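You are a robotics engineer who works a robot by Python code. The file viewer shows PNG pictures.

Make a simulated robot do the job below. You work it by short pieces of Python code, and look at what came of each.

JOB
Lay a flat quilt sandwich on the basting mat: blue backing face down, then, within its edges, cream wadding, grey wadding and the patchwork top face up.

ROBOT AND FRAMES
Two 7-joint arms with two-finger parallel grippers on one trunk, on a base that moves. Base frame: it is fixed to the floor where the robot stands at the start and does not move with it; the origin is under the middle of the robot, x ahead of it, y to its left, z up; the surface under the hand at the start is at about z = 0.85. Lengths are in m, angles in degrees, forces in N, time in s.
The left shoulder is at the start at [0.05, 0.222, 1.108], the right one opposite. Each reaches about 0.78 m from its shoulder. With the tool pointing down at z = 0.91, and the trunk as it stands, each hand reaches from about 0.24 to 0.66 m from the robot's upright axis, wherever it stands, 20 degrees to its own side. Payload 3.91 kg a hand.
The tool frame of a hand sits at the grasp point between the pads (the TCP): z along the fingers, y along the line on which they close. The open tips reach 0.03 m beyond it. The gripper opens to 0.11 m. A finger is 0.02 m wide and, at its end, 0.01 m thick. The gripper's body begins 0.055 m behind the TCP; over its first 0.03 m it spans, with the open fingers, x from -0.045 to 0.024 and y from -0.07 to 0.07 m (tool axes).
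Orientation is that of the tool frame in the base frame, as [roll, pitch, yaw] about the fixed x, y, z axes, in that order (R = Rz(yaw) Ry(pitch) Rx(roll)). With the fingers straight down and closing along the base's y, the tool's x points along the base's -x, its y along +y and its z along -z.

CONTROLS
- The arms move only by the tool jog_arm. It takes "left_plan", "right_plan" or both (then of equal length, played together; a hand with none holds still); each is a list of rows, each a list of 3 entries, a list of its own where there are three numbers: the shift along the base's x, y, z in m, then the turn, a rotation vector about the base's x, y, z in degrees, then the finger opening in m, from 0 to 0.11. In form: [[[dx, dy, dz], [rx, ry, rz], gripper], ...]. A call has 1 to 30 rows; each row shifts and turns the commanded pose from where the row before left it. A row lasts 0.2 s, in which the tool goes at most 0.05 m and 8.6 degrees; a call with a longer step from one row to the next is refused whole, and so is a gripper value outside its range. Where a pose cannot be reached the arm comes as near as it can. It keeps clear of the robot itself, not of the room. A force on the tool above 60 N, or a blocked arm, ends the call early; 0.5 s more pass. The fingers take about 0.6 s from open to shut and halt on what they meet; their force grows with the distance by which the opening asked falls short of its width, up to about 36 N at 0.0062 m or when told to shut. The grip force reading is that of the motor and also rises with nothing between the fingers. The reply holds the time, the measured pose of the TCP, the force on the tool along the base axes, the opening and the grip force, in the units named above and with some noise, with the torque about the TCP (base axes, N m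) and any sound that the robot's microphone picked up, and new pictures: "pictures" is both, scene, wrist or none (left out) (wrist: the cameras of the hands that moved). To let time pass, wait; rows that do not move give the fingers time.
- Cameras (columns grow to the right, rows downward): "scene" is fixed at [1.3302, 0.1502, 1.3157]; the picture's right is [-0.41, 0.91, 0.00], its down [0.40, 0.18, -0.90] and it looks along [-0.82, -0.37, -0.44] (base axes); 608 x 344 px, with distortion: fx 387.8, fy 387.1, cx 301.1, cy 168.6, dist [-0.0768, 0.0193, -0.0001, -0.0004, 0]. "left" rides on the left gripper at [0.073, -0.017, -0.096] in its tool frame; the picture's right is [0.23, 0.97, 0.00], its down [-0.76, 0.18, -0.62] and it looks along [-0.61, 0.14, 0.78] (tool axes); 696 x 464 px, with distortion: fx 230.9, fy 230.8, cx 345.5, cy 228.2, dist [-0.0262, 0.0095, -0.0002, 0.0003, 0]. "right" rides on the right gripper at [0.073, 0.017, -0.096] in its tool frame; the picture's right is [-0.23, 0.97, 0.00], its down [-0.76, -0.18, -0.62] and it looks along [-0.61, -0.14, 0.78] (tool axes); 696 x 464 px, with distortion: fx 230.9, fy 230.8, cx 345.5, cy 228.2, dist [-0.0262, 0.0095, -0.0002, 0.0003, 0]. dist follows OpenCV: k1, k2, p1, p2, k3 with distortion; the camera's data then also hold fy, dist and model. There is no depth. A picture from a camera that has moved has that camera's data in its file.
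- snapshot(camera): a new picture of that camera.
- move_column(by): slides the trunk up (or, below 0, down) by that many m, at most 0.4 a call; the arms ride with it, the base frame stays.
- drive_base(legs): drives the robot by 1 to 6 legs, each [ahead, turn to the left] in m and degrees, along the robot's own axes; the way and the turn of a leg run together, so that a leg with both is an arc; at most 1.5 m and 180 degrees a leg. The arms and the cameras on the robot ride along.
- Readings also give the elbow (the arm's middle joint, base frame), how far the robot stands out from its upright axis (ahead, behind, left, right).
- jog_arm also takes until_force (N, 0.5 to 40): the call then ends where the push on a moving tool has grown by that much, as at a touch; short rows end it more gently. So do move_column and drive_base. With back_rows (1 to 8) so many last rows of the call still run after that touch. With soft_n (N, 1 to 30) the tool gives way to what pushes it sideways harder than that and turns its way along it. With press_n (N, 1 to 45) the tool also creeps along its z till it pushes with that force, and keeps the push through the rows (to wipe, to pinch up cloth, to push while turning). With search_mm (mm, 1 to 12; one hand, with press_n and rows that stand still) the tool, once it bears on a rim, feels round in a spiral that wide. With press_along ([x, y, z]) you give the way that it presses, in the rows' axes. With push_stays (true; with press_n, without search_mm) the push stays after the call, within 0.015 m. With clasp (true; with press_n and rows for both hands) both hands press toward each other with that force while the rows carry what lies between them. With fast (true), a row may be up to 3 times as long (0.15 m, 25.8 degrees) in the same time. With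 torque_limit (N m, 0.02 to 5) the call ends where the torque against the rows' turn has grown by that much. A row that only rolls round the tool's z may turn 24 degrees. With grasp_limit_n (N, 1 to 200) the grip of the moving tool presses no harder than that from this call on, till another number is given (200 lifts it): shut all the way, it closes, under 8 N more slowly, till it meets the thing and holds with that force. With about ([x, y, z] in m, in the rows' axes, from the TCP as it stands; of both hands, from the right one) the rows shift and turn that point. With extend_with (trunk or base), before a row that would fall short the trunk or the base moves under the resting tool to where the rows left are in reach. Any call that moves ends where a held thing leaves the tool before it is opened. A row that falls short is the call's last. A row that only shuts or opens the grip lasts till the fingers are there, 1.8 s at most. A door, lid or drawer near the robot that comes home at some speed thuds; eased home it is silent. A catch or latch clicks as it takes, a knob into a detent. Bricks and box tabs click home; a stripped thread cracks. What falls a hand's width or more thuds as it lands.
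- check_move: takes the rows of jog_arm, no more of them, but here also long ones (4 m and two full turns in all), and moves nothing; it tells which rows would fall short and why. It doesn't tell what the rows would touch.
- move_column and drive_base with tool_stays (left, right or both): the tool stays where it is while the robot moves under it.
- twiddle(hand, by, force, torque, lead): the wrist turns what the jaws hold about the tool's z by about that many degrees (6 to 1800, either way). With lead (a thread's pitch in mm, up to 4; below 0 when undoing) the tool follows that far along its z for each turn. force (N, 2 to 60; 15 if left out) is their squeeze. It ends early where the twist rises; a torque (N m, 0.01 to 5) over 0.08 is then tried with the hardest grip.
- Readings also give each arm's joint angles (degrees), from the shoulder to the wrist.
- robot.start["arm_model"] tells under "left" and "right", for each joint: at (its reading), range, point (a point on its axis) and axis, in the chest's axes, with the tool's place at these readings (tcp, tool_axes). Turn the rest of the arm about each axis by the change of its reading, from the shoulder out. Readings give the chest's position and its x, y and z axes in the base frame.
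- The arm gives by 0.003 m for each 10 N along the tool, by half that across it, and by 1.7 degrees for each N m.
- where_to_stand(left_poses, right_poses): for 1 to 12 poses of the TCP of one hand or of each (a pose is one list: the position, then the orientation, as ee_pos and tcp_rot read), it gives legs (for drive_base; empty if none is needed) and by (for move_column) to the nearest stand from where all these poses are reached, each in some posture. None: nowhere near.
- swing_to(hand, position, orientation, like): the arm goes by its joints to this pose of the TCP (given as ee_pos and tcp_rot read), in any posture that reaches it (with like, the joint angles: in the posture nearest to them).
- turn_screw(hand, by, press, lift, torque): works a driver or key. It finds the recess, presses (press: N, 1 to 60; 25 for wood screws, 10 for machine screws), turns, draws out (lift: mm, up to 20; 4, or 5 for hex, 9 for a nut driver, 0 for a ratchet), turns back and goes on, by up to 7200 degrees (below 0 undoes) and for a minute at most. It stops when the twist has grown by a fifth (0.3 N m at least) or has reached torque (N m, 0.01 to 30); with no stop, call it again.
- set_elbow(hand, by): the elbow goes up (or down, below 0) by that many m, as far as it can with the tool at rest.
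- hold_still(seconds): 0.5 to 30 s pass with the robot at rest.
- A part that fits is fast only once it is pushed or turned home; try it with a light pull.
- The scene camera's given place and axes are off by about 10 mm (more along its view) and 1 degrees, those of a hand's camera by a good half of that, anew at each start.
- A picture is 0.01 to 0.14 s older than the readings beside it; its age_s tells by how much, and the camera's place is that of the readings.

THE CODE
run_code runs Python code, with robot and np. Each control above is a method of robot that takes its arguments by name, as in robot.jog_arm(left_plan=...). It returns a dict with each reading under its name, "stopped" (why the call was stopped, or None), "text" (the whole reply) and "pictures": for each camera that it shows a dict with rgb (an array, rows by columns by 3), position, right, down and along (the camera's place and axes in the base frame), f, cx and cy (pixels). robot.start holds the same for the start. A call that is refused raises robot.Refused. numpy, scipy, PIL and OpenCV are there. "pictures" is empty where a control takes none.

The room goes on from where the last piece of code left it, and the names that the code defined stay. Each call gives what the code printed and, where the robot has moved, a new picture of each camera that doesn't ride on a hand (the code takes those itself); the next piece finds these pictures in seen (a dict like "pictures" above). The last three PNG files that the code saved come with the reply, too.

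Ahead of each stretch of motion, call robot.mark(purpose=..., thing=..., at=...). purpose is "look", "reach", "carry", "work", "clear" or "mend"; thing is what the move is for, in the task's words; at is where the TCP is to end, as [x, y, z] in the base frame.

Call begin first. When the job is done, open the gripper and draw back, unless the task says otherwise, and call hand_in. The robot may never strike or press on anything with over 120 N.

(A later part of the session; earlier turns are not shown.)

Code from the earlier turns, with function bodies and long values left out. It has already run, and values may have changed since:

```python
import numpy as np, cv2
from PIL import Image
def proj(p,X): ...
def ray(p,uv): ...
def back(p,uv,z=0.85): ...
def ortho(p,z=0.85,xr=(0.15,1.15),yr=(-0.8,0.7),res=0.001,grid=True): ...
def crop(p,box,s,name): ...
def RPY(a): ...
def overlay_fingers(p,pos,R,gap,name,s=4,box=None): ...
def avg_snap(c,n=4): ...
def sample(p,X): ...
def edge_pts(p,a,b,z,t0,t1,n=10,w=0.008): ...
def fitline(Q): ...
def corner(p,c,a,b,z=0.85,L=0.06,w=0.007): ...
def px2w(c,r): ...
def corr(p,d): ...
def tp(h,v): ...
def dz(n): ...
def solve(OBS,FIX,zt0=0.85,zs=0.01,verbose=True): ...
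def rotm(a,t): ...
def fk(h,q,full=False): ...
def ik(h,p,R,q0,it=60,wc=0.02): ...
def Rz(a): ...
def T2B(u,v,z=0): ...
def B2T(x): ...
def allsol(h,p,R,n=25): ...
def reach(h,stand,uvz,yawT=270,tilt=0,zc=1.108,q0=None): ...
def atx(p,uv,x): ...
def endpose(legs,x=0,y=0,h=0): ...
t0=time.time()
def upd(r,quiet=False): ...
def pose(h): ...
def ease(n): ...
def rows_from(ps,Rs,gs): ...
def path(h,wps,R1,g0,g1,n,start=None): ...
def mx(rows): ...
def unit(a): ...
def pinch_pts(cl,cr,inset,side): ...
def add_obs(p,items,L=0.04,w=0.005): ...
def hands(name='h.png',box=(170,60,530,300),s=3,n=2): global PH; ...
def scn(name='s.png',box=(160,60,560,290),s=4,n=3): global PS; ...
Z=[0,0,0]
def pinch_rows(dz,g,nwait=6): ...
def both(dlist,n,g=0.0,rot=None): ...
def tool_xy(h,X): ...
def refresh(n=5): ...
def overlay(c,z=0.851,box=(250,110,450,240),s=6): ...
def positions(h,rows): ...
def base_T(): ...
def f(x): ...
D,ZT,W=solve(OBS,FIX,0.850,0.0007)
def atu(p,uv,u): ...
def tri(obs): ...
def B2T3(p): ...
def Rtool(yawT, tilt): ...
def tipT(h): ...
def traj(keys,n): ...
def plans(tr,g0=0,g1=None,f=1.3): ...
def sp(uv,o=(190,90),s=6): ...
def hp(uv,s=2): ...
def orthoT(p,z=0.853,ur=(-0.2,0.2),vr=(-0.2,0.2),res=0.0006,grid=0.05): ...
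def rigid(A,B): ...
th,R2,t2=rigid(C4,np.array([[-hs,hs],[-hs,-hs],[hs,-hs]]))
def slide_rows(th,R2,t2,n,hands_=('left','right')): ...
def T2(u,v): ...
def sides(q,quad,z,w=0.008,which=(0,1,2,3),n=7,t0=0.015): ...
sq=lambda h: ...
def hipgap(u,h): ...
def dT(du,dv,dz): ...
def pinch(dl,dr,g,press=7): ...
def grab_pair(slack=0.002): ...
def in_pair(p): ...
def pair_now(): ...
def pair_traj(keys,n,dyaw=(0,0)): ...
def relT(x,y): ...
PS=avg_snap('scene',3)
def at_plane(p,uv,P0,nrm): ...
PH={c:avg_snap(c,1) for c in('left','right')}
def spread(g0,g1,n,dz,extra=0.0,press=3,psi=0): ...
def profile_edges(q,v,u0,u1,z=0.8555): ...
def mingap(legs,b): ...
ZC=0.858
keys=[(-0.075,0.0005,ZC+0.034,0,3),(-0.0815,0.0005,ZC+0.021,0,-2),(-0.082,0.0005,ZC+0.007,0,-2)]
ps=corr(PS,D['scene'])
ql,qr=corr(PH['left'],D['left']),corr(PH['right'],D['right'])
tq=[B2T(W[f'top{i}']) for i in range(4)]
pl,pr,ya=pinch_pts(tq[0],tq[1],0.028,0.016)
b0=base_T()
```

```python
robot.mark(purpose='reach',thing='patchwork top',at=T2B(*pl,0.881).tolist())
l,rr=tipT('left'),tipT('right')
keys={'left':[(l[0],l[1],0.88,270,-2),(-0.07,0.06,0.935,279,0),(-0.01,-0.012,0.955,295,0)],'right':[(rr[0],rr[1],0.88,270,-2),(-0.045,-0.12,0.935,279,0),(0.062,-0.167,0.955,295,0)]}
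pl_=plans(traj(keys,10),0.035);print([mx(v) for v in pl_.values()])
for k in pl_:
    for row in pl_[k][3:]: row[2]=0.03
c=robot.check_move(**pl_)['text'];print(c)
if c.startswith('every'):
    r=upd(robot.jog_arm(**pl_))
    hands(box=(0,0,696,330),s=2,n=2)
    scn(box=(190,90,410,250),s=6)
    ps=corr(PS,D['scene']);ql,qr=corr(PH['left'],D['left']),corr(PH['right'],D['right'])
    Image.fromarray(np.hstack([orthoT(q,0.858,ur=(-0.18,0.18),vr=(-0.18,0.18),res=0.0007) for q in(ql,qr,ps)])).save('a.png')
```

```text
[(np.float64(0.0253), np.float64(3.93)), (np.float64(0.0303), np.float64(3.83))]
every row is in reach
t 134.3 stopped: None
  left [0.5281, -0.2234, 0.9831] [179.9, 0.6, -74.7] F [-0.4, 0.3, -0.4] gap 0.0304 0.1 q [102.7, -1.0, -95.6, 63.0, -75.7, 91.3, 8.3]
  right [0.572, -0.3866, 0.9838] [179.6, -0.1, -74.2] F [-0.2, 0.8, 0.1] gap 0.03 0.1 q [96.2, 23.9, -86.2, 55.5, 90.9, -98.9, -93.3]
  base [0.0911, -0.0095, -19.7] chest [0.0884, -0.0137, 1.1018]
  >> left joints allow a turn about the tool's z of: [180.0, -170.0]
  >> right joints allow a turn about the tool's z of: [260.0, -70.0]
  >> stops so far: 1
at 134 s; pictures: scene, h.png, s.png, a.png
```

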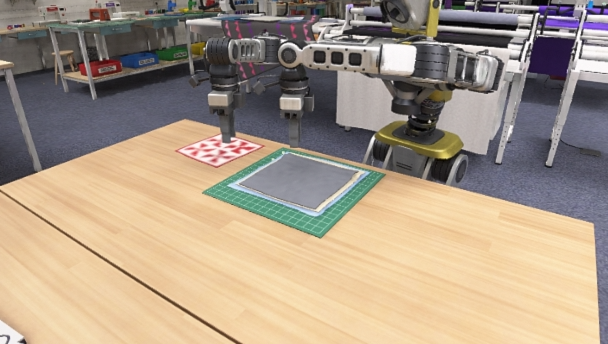

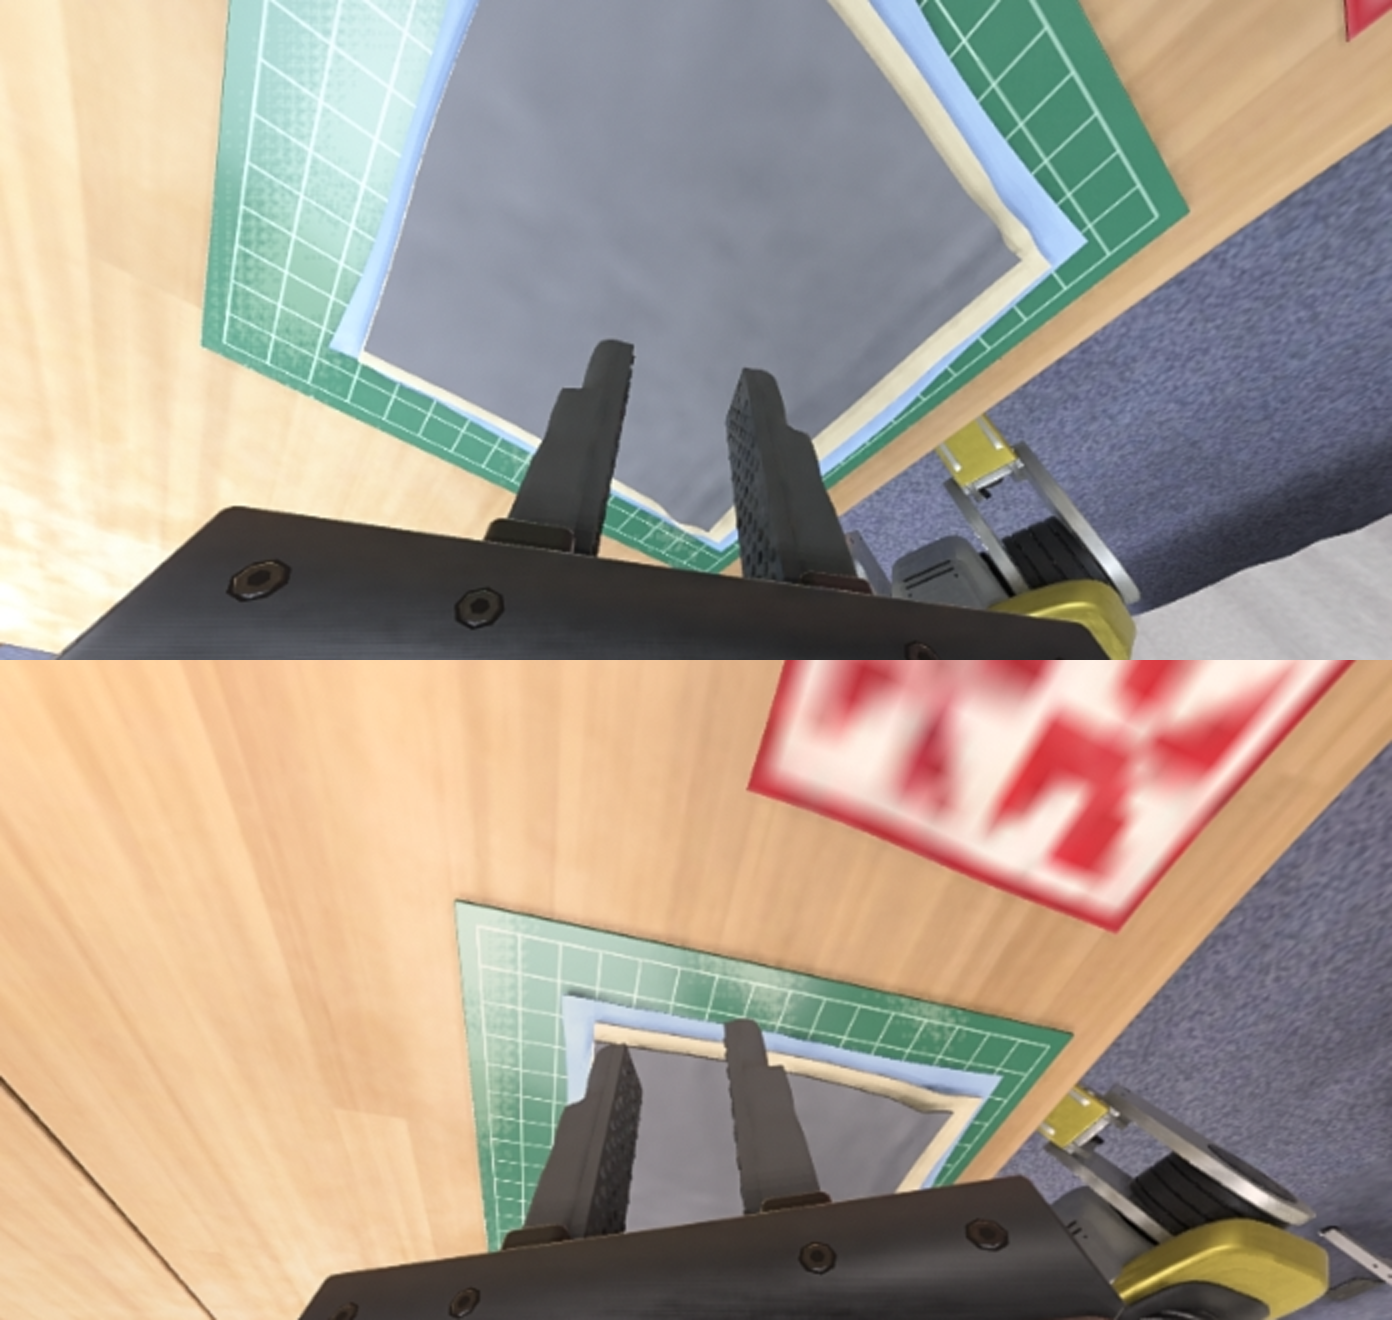

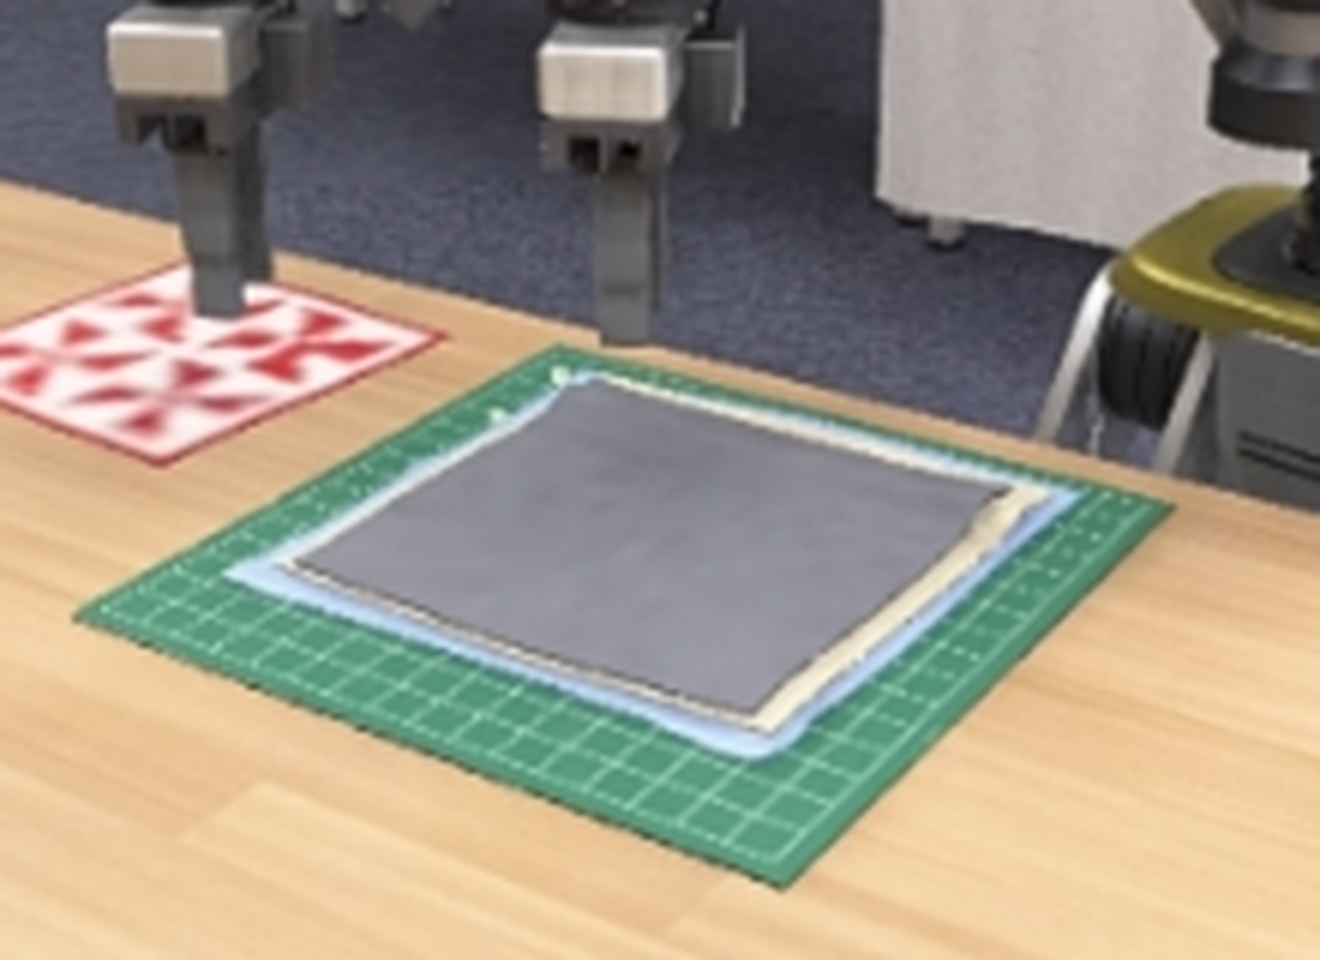

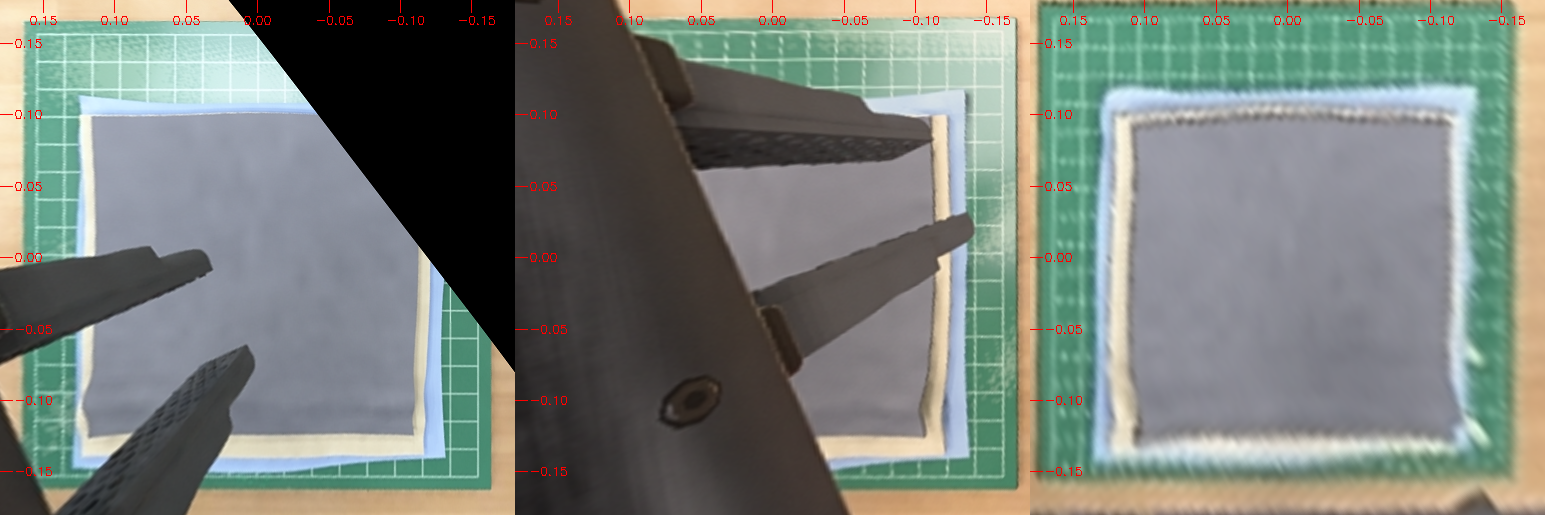

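```python
legs=[[0.025,-30.0]];print(mingap(legs,base_T()))
r=upd(robot.drive_base(legs=legs),True)
print(r['stopped'],base_T(),[tipT(h).round(3) for h in('left','right')])
hands(box=(0,0,696,330),s=2,n=2)
ql,qr=corr(PH['left'],D['left']),corr(PH['right'],D['right'])
Image.fromarray(np.hstack([orthoT(q,0.851,ur=(-0.22,0.08),vr=(-0.48,-0.18),res=0.0005,grid=0.02) for q in(ql,qr)])).save('a.png')
for q,i in((ql,0),(qr,1)):
    try: print(i,B2T(corner(q,W[f'top{i}'],W[f'top{(i+1)%4}'],W[f'top{(i-1)%4}'],z=0.851,L=0.03,w=0.005)).round(4),tq[i].round(4))
    except Exception as e: print(e)
```

```text
(np.float64(0.06481783433389565), (np.float64(-0.4529252441104315), np.float64(0.11484085045309544), np.float64(-40.2)))
None (np.float64(-0.4569153880007127), np.float64(0.11069540459014933), -39.9) [array([-0.116, -0.241,  0.954]), array([-0.132, -0.409,  0.954])]
0 [-0.1482 -0.224 ] [-0.1478 -0.2227]
1 [-0.1653 -0.4207] [-0.1648 -0.4185]
at 136 s; pictures: scene, h.png, a.png
```

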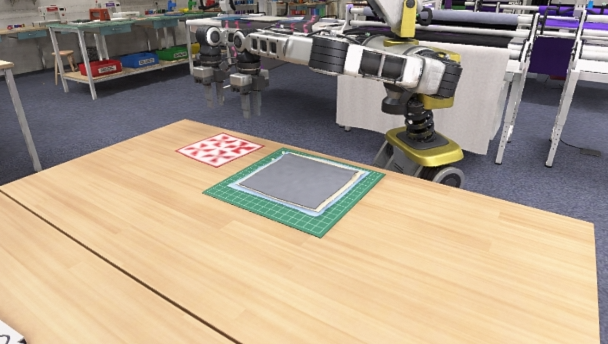

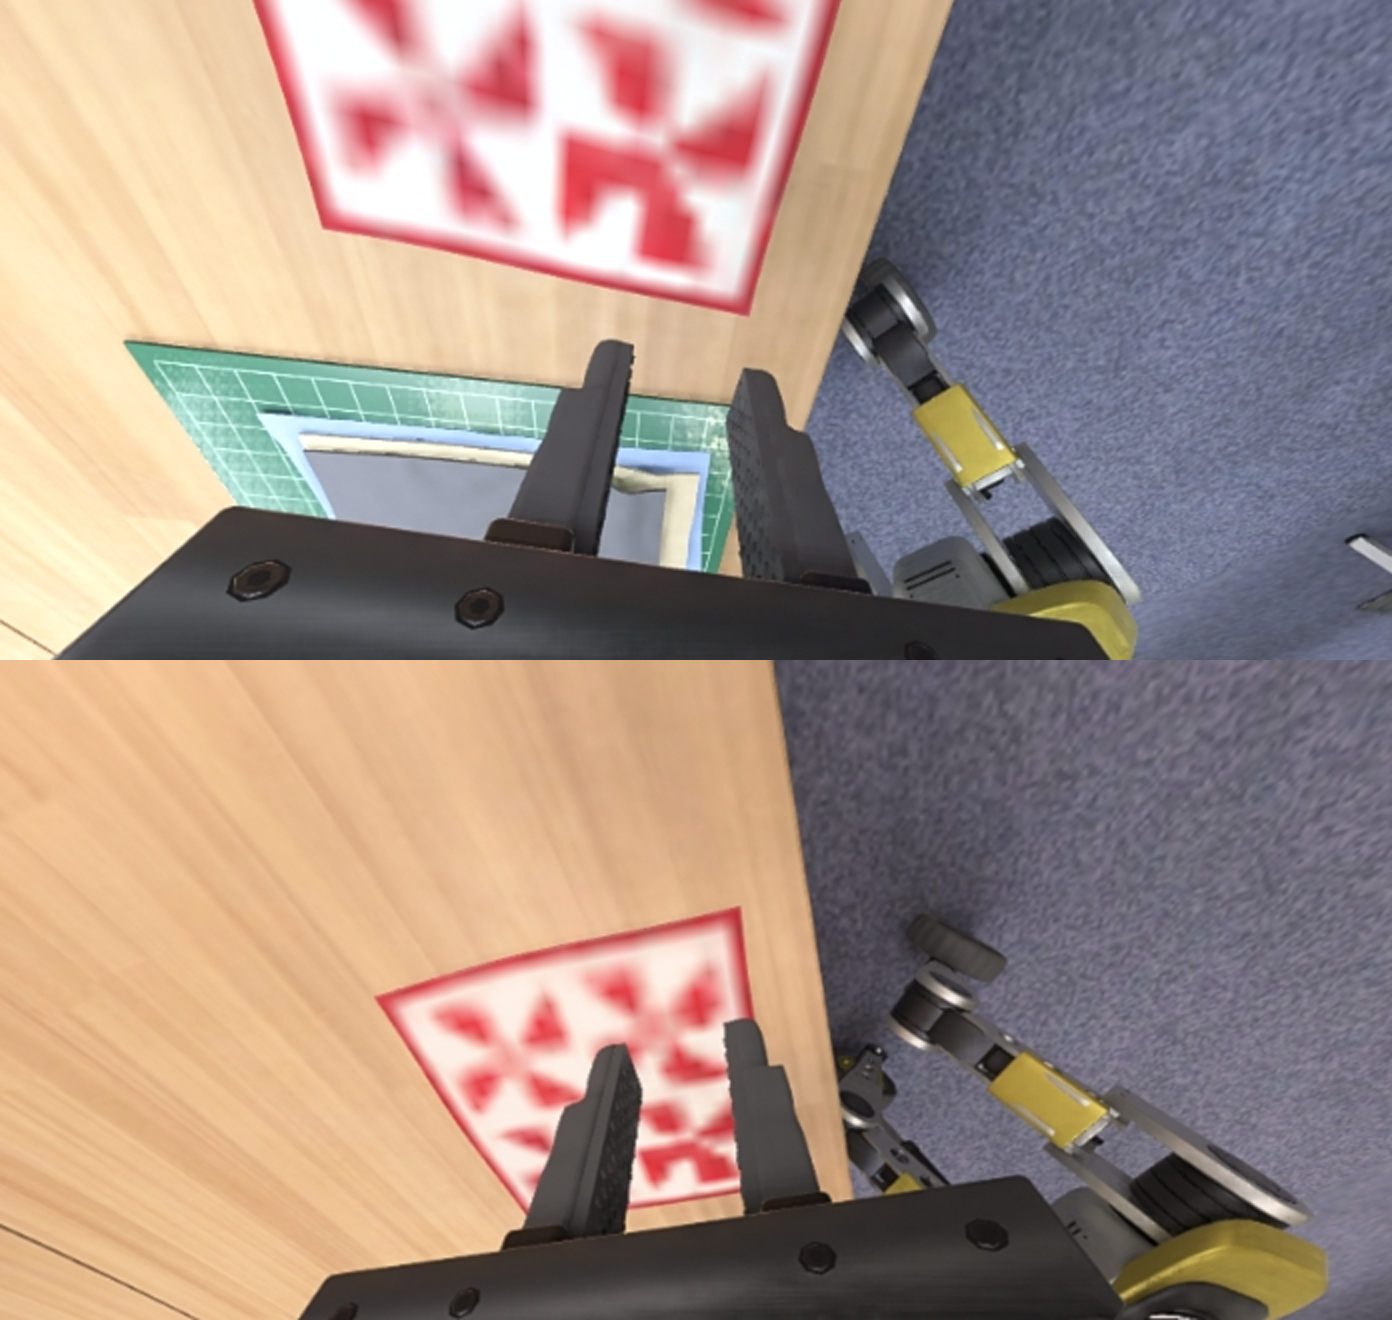

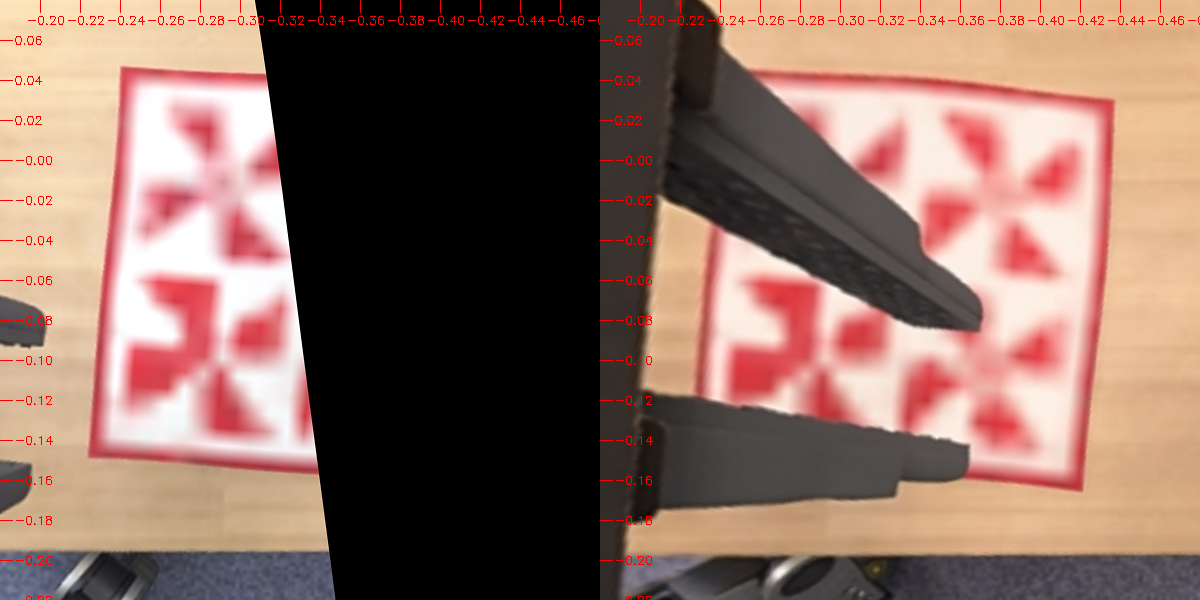

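```python
import inspect
print(tipT('left'),tipT('right'),base_T())
print(pl,pr,ya)
```

```text
[-0.11575171 -0.24083761  0.95380133] [-0.1317908  -0.40912188  0.95400091] (np.float64(-0.4569153880007127), np.float64(0.11069540459014933), -39.9)
[-0.12127337 -0.24107881] [-0.13555789 -0.40494569] -4.98196473668047
at 136 s; pictures: none, as the robot has not moved
```

```python
hands(); scn()
ims=[overlay(c,0.851,box=(200,80,500,280),s=4) for c in('left','right')]
Image.fromarray(np.vstack(ims)).save('o.png')
print(top0,top1)
print(pinch_pts(top0,top1,0.028,0.016))
```

```text
Traceback (most recent call last):
  File "code75", line 4, in <module>
    print(top0,top1)
          ^^^^
NameError: name 'top0' is not defined
at 136 s; pictures: h.png, s.png, o.png
```

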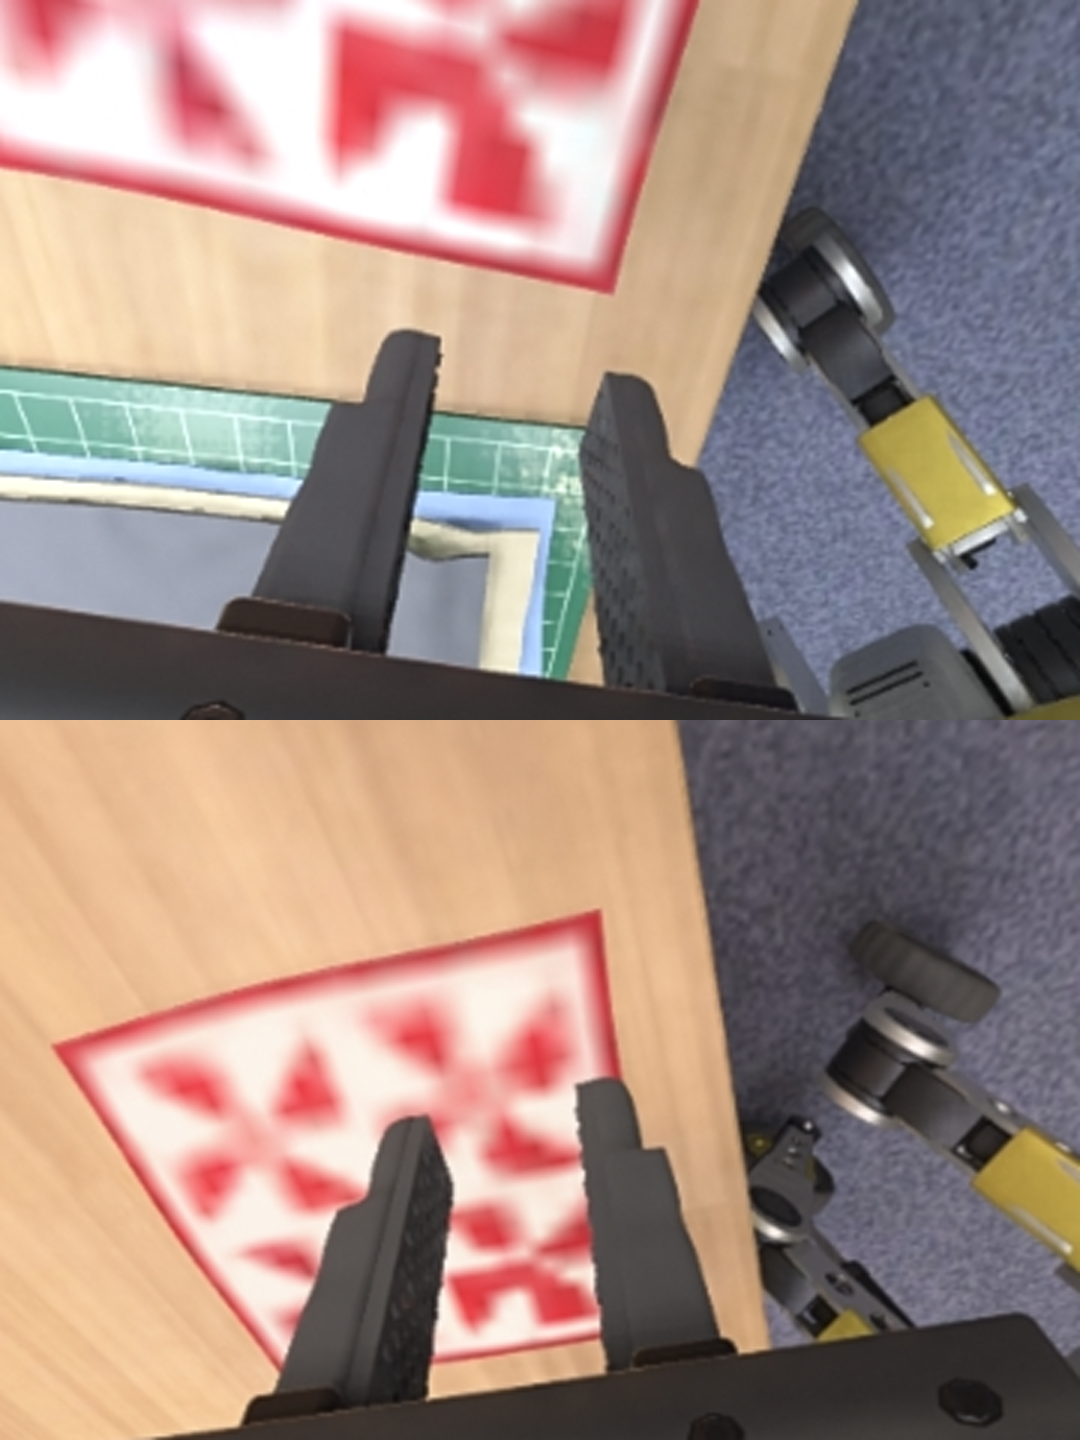

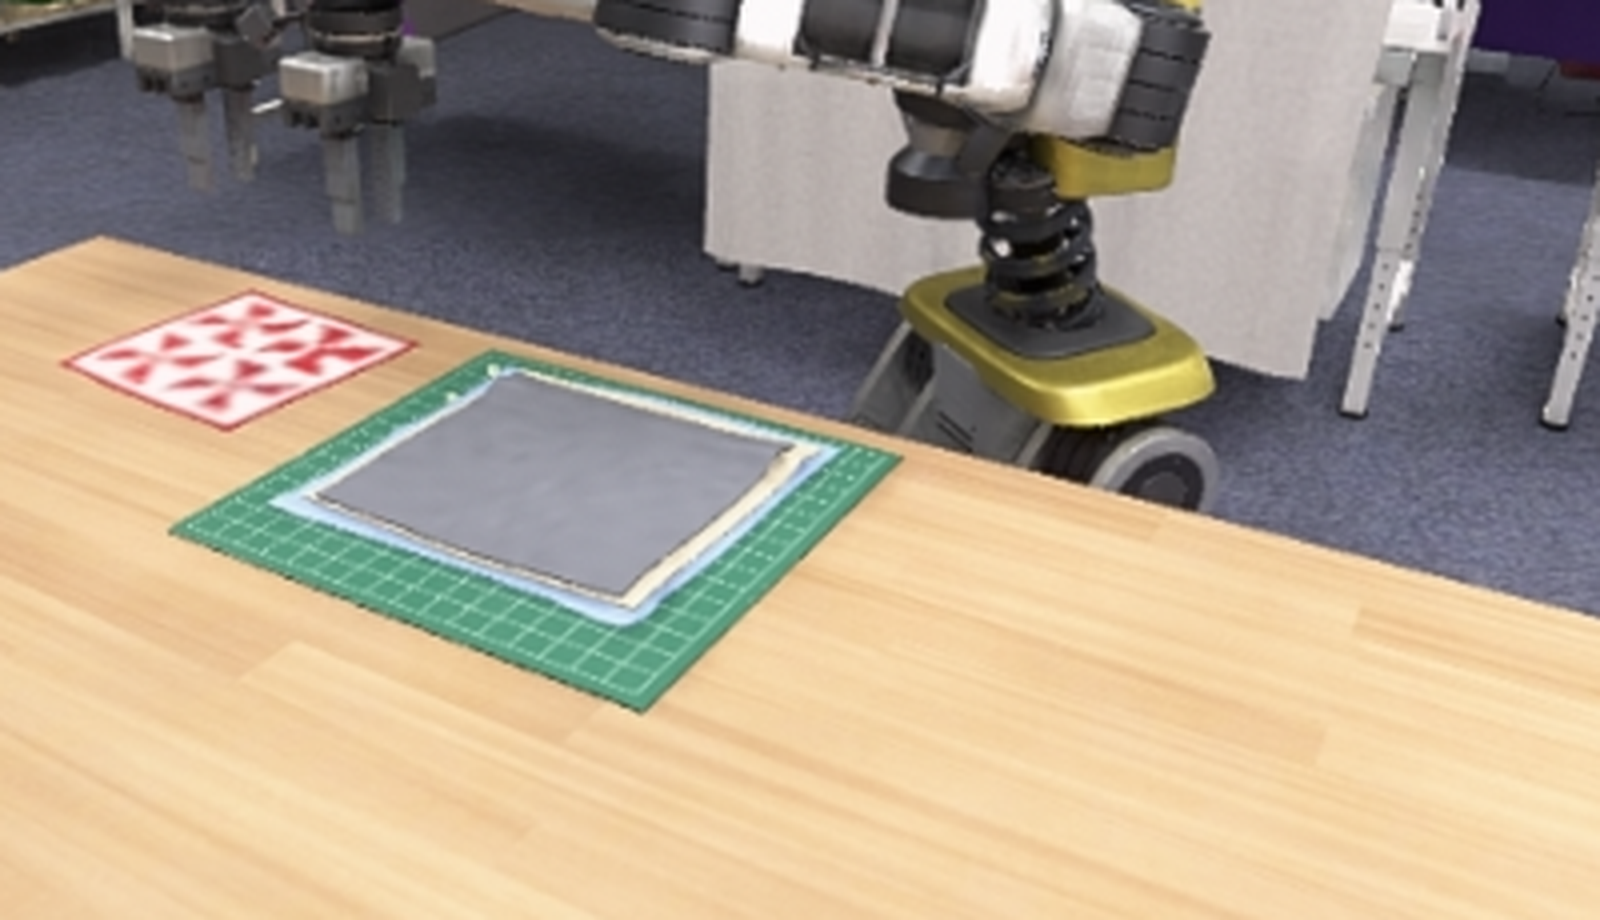

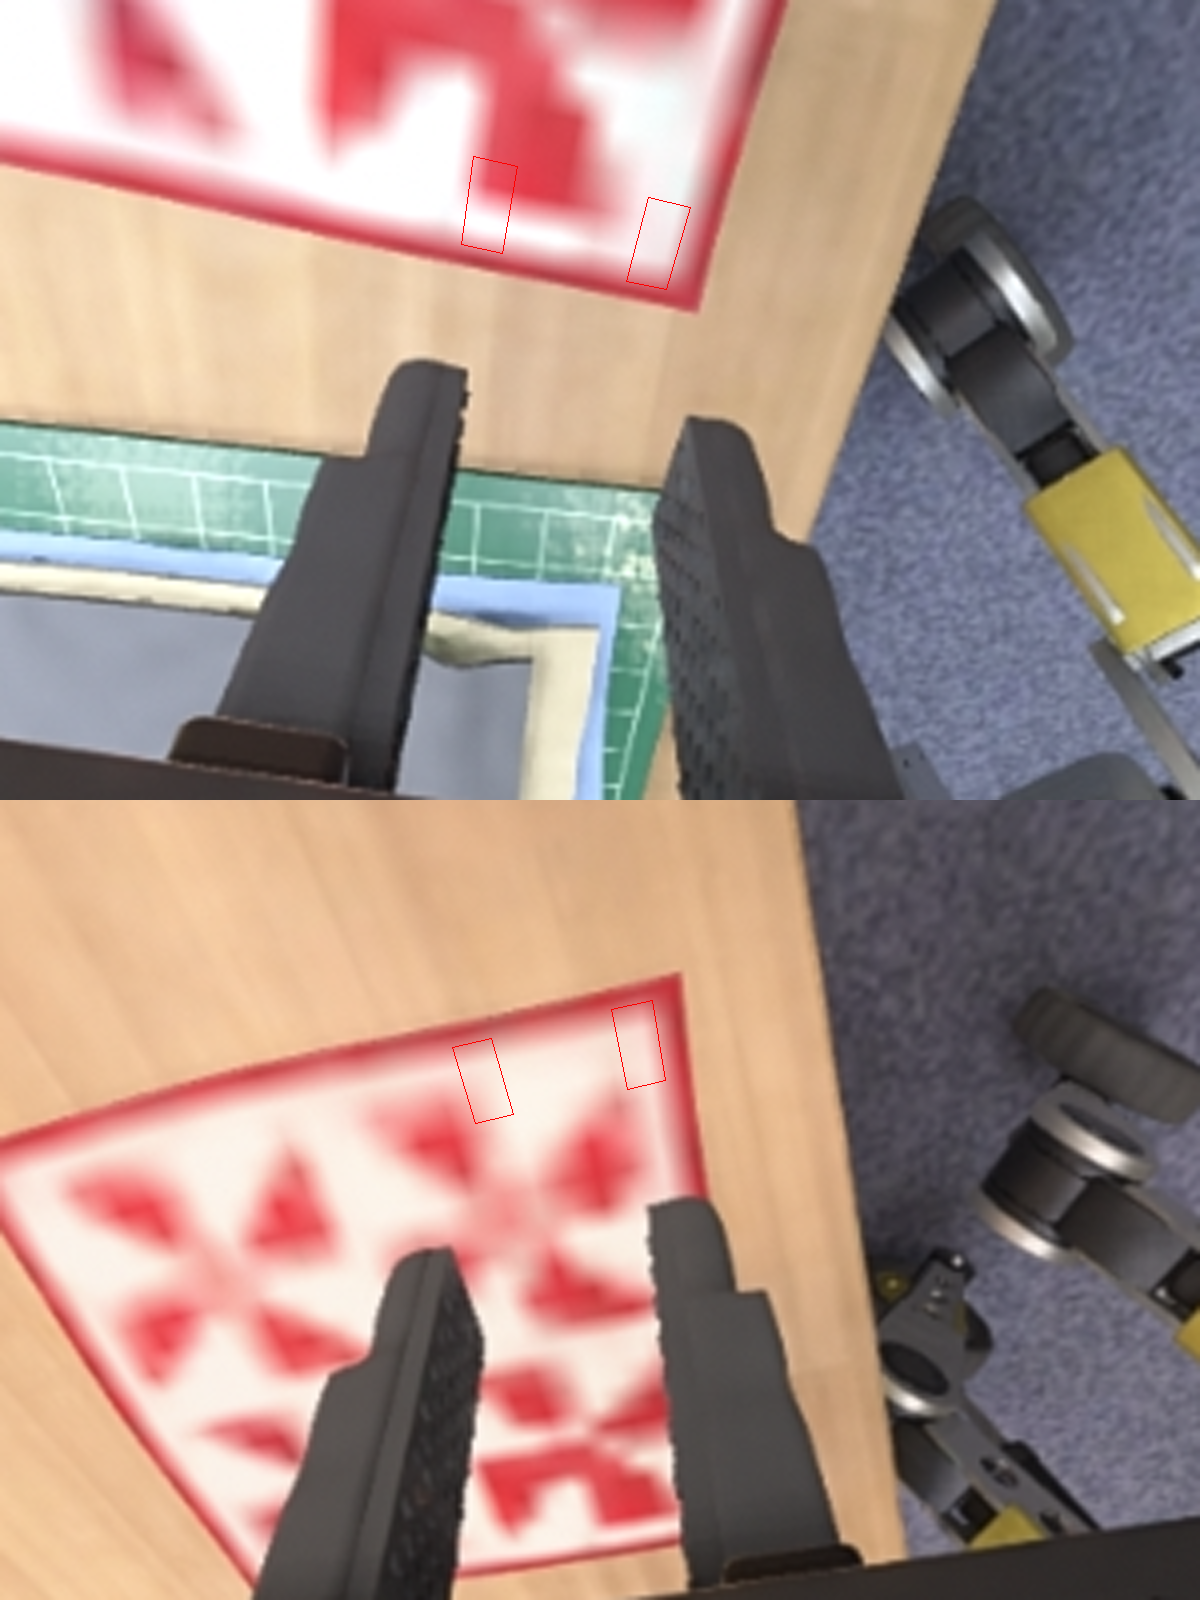

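```python
qL=corr(PH['left'],D['left']);qR=corr(PH['right'],D['right'])
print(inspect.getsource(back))
t0=B2T3(back(qL,np.array([373.9,157.4]),0.851)) if True else None
t1=B2T3(back(qR,np.array([369.9,122.6]),0.851))
t2=B2T3(back(qR,np.array([170+55.5/3-.5,60+(1047-720+.5)/3-.5]),0.851))
print(t0,t1,t2,np.linalg.norm(t0-t1),np.linalg.norm(t2-t1))
print(pinch_pts(t0[:2],t1[:2],0.028,0.016))
```

```text
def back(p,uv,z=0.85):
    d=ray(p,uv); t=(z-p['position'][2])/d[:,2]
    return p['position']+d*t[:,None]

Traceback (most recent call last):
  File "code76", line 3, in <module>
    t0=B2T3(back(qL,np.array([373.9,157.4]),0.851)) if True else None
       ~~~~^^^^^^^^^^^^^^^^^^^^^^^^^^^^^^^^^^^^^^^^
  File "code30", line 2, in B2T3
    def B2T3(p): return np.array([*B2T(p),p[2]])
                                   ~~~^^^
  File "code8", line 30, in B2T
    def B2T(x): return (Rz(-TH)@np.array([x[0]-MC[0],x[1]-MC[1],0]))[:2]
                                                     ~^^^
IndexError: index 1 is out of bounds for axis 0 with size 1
at 136 s; pictures: none, as the robot has not moved
```

```python
bk=lambda q,uv,z: B2T3(back(q,np.array([uv],float),z)[0])
t0=bk(qL,[373.9,157.4],0.851)
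t1=bk(qR,[369.9,122.6],0.851)
t2=bk(qR,[170+55.5/3-.5,60+(1047-720+.5)/3-.5],0.851)
print(t0,t1,t2,np.linalg.norm(t0-t1),np.linalg.norm(t2-t1))
print(pinch_pts(t0[:2],t1[:2],0.028,0.016))
```

```text
[-0.14857888 -0.22415591  0.851     ] [-0.16584429 -0.42094669  0.851     ] [ 0.02934975 -0.4359777   0.851     ] 0.19754670801605487 0.1957719210200895
(array([-0.12208442, -0.24254186]), array([-0.13655305, -0.40745509]), np.float64(-5.013997550684518))
at 136 s; pictures: none, as the robot has not moved
```

```python
pl,pr,ya=pinch_pts(t0[:2],t1[:2],0.0285,0.016)
tr=traj({'left':[(*pl,0.866,270+ya,0)],'right':[(*pr,0.866,270+ya,0)]},6)
P=plans(tr,0.03);print(robot.check_move(**P)['text'][:300])
robot.mark(purpose='reach',thing='patchwork top',at=T2B(*pl,0.881).round(3).tolist())
r=upd(robot.jog_arm(**P))
print(tipT('left'),tipT('right'))
hands()
ims=[overlay(c,0.851) for c in('left','right')]
Image.fromarray(np.vstack(ims)).save('o.png')
```

```text
every row is in reach
t 138.0 stopped: None
  left [0.3802, -0.43, 0.8962] [-179.8, 0.3, -104.8] F [-0.8, -0.3, -0.2] gap 0.0304 0.0 q [93.6, -1.4, -101.1, 65.4, -82.1, 81.6, 10.6]
  right [0.3364, -0.5909, 0.8974] [180.0, 0.1, -104.5] F [-0.2, -0.1, 0.2] gap 0.03 0.1 q [85.5, 26.1, -86.2, 59.6, 85.7, -89.6, -91.7]
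  base [0.1069, -0.027, -49.4] chest [0.1098, -0.0275, 1.1099]
  >> left joints allow a turn about the tool's z of: [180.0, -160.0]
  >> right joints allow a turn about the tool's z of: [260.0, -80.0]
  >> stops so far: 1
[-0.12063194 -0.24150694  0.86620059] [-0.13738931 -0.40752396  0.86740005]
at 138 s; pictures: scene, h.png, o.png
```

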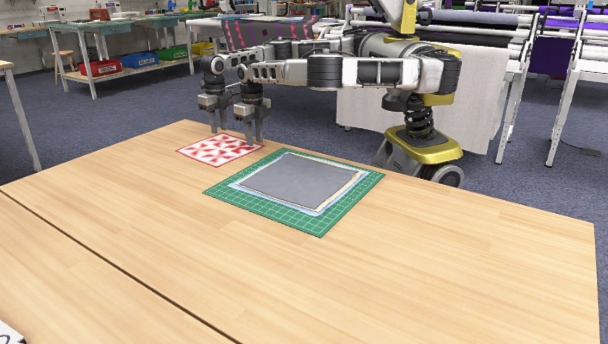

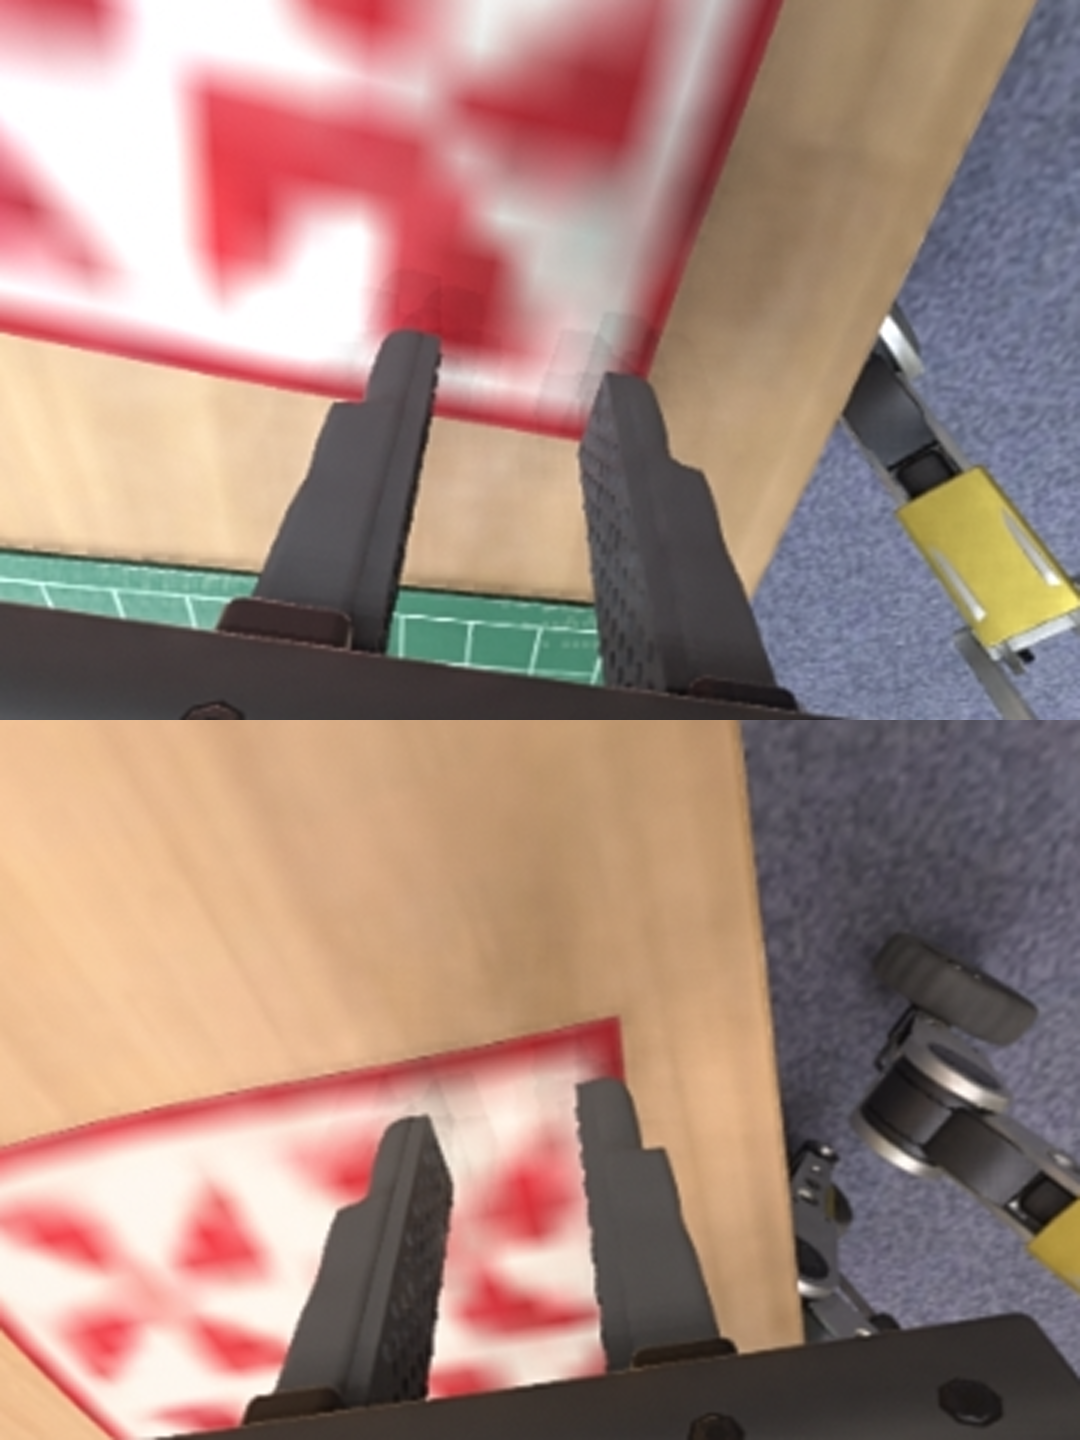

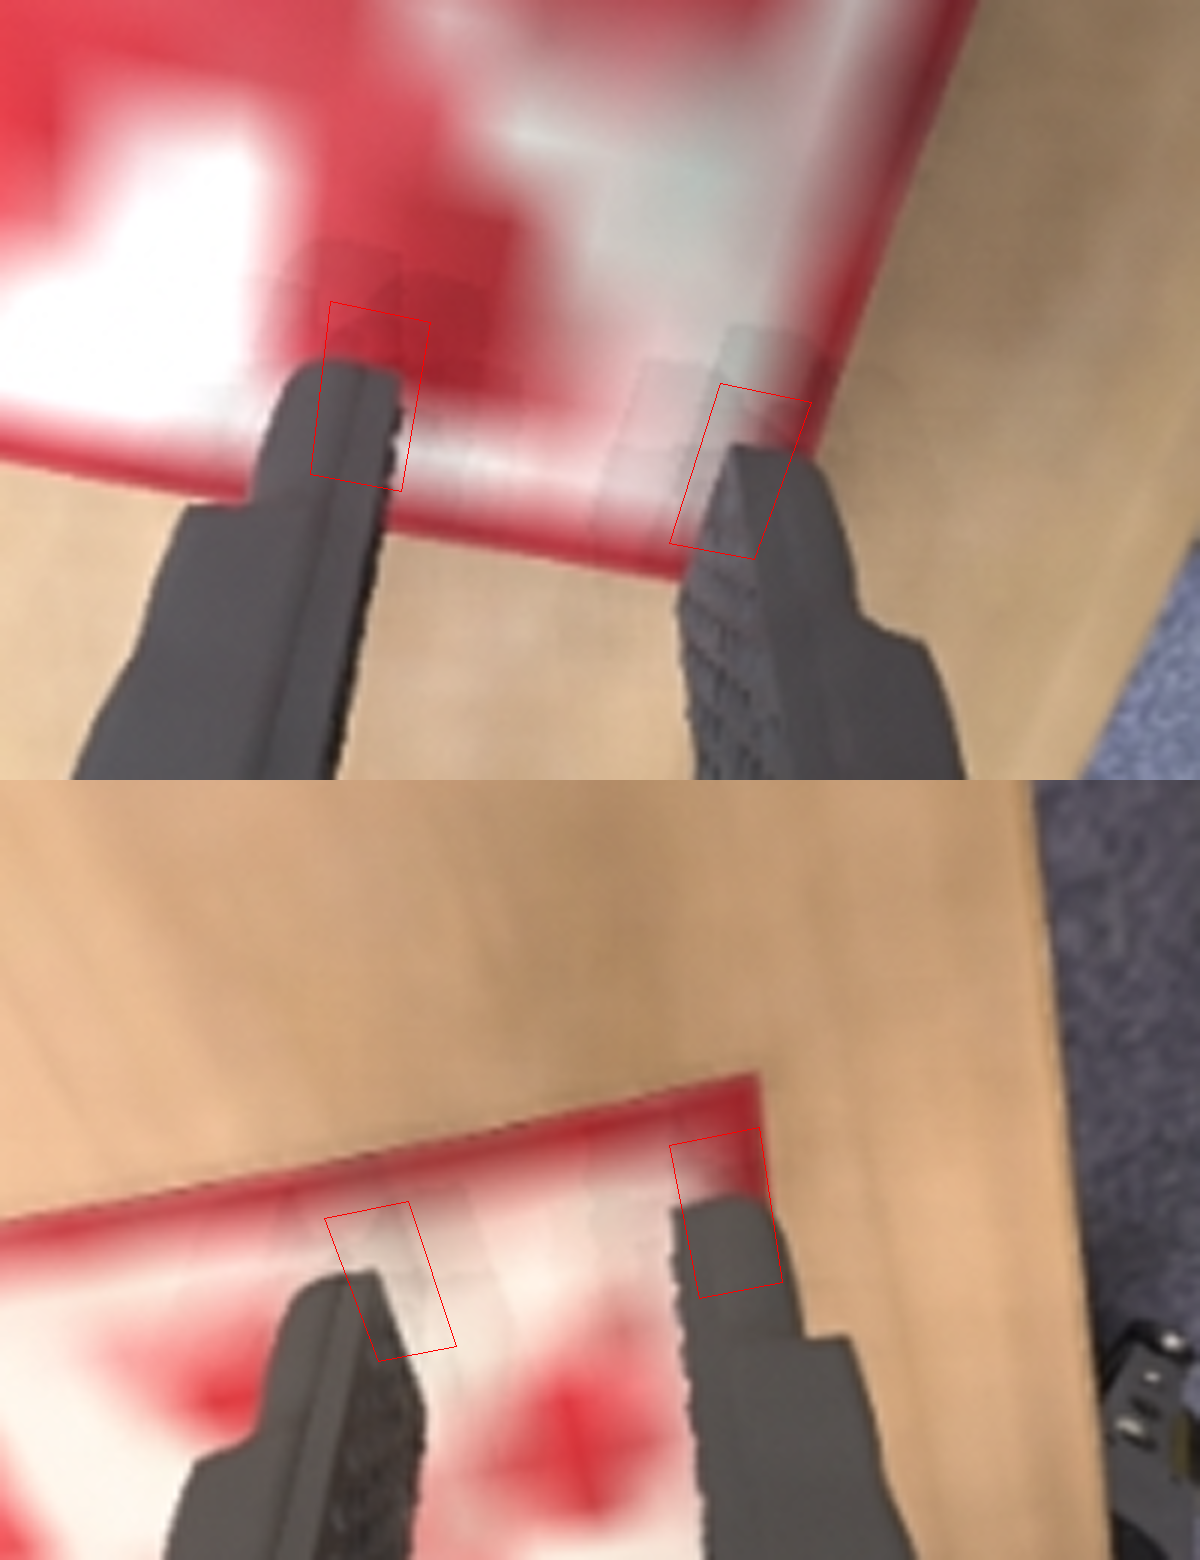

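```python
robot.mark(purpose='reach',thing='patchwork top',at=T2B(*pl,0.881).round(3).tolist())
r=pinch((0.0005,0,-0.011),(0.0022,0,-0.012),0.03)
print(tipT('left'),tipT('right'))
hands()
```

```text
t 144.3 stopped: None
  left [0.3806, -0.4306, 0.88] [-179.9, -0.4, -104.8] F [-1.4, 0.1, 7.6] gap 0.0027 5.6 q [92.1, -1.4, -101.8, 65.1, -83.1, 79.8, 10.4]
  right [0.3382, -0.5914, 0.8815] [-179.7, 0.0, -104.3] F [-1.0, 0.3, 7.5] gap 0.0014 35.8 q [83.8, 25.6, -86.2, 58.8, 84.7, -87.8, -92.2]
  base [0.1069, -0.027, -49.4] chest [0.1093, -0.0283, 1.1106]
  >> left joints allow a turn about the tool's z of: [180.0, -160.0]
  >> right joints allow a turn about the tool's z of: [260.0, -80.0]
  >> stops so far: 1
[-0.12022439 -0.24239281  0.85000078] [-0.1353795  -0.40778532  0.85150041]
at 144 s; pictures: scene, h.png
```

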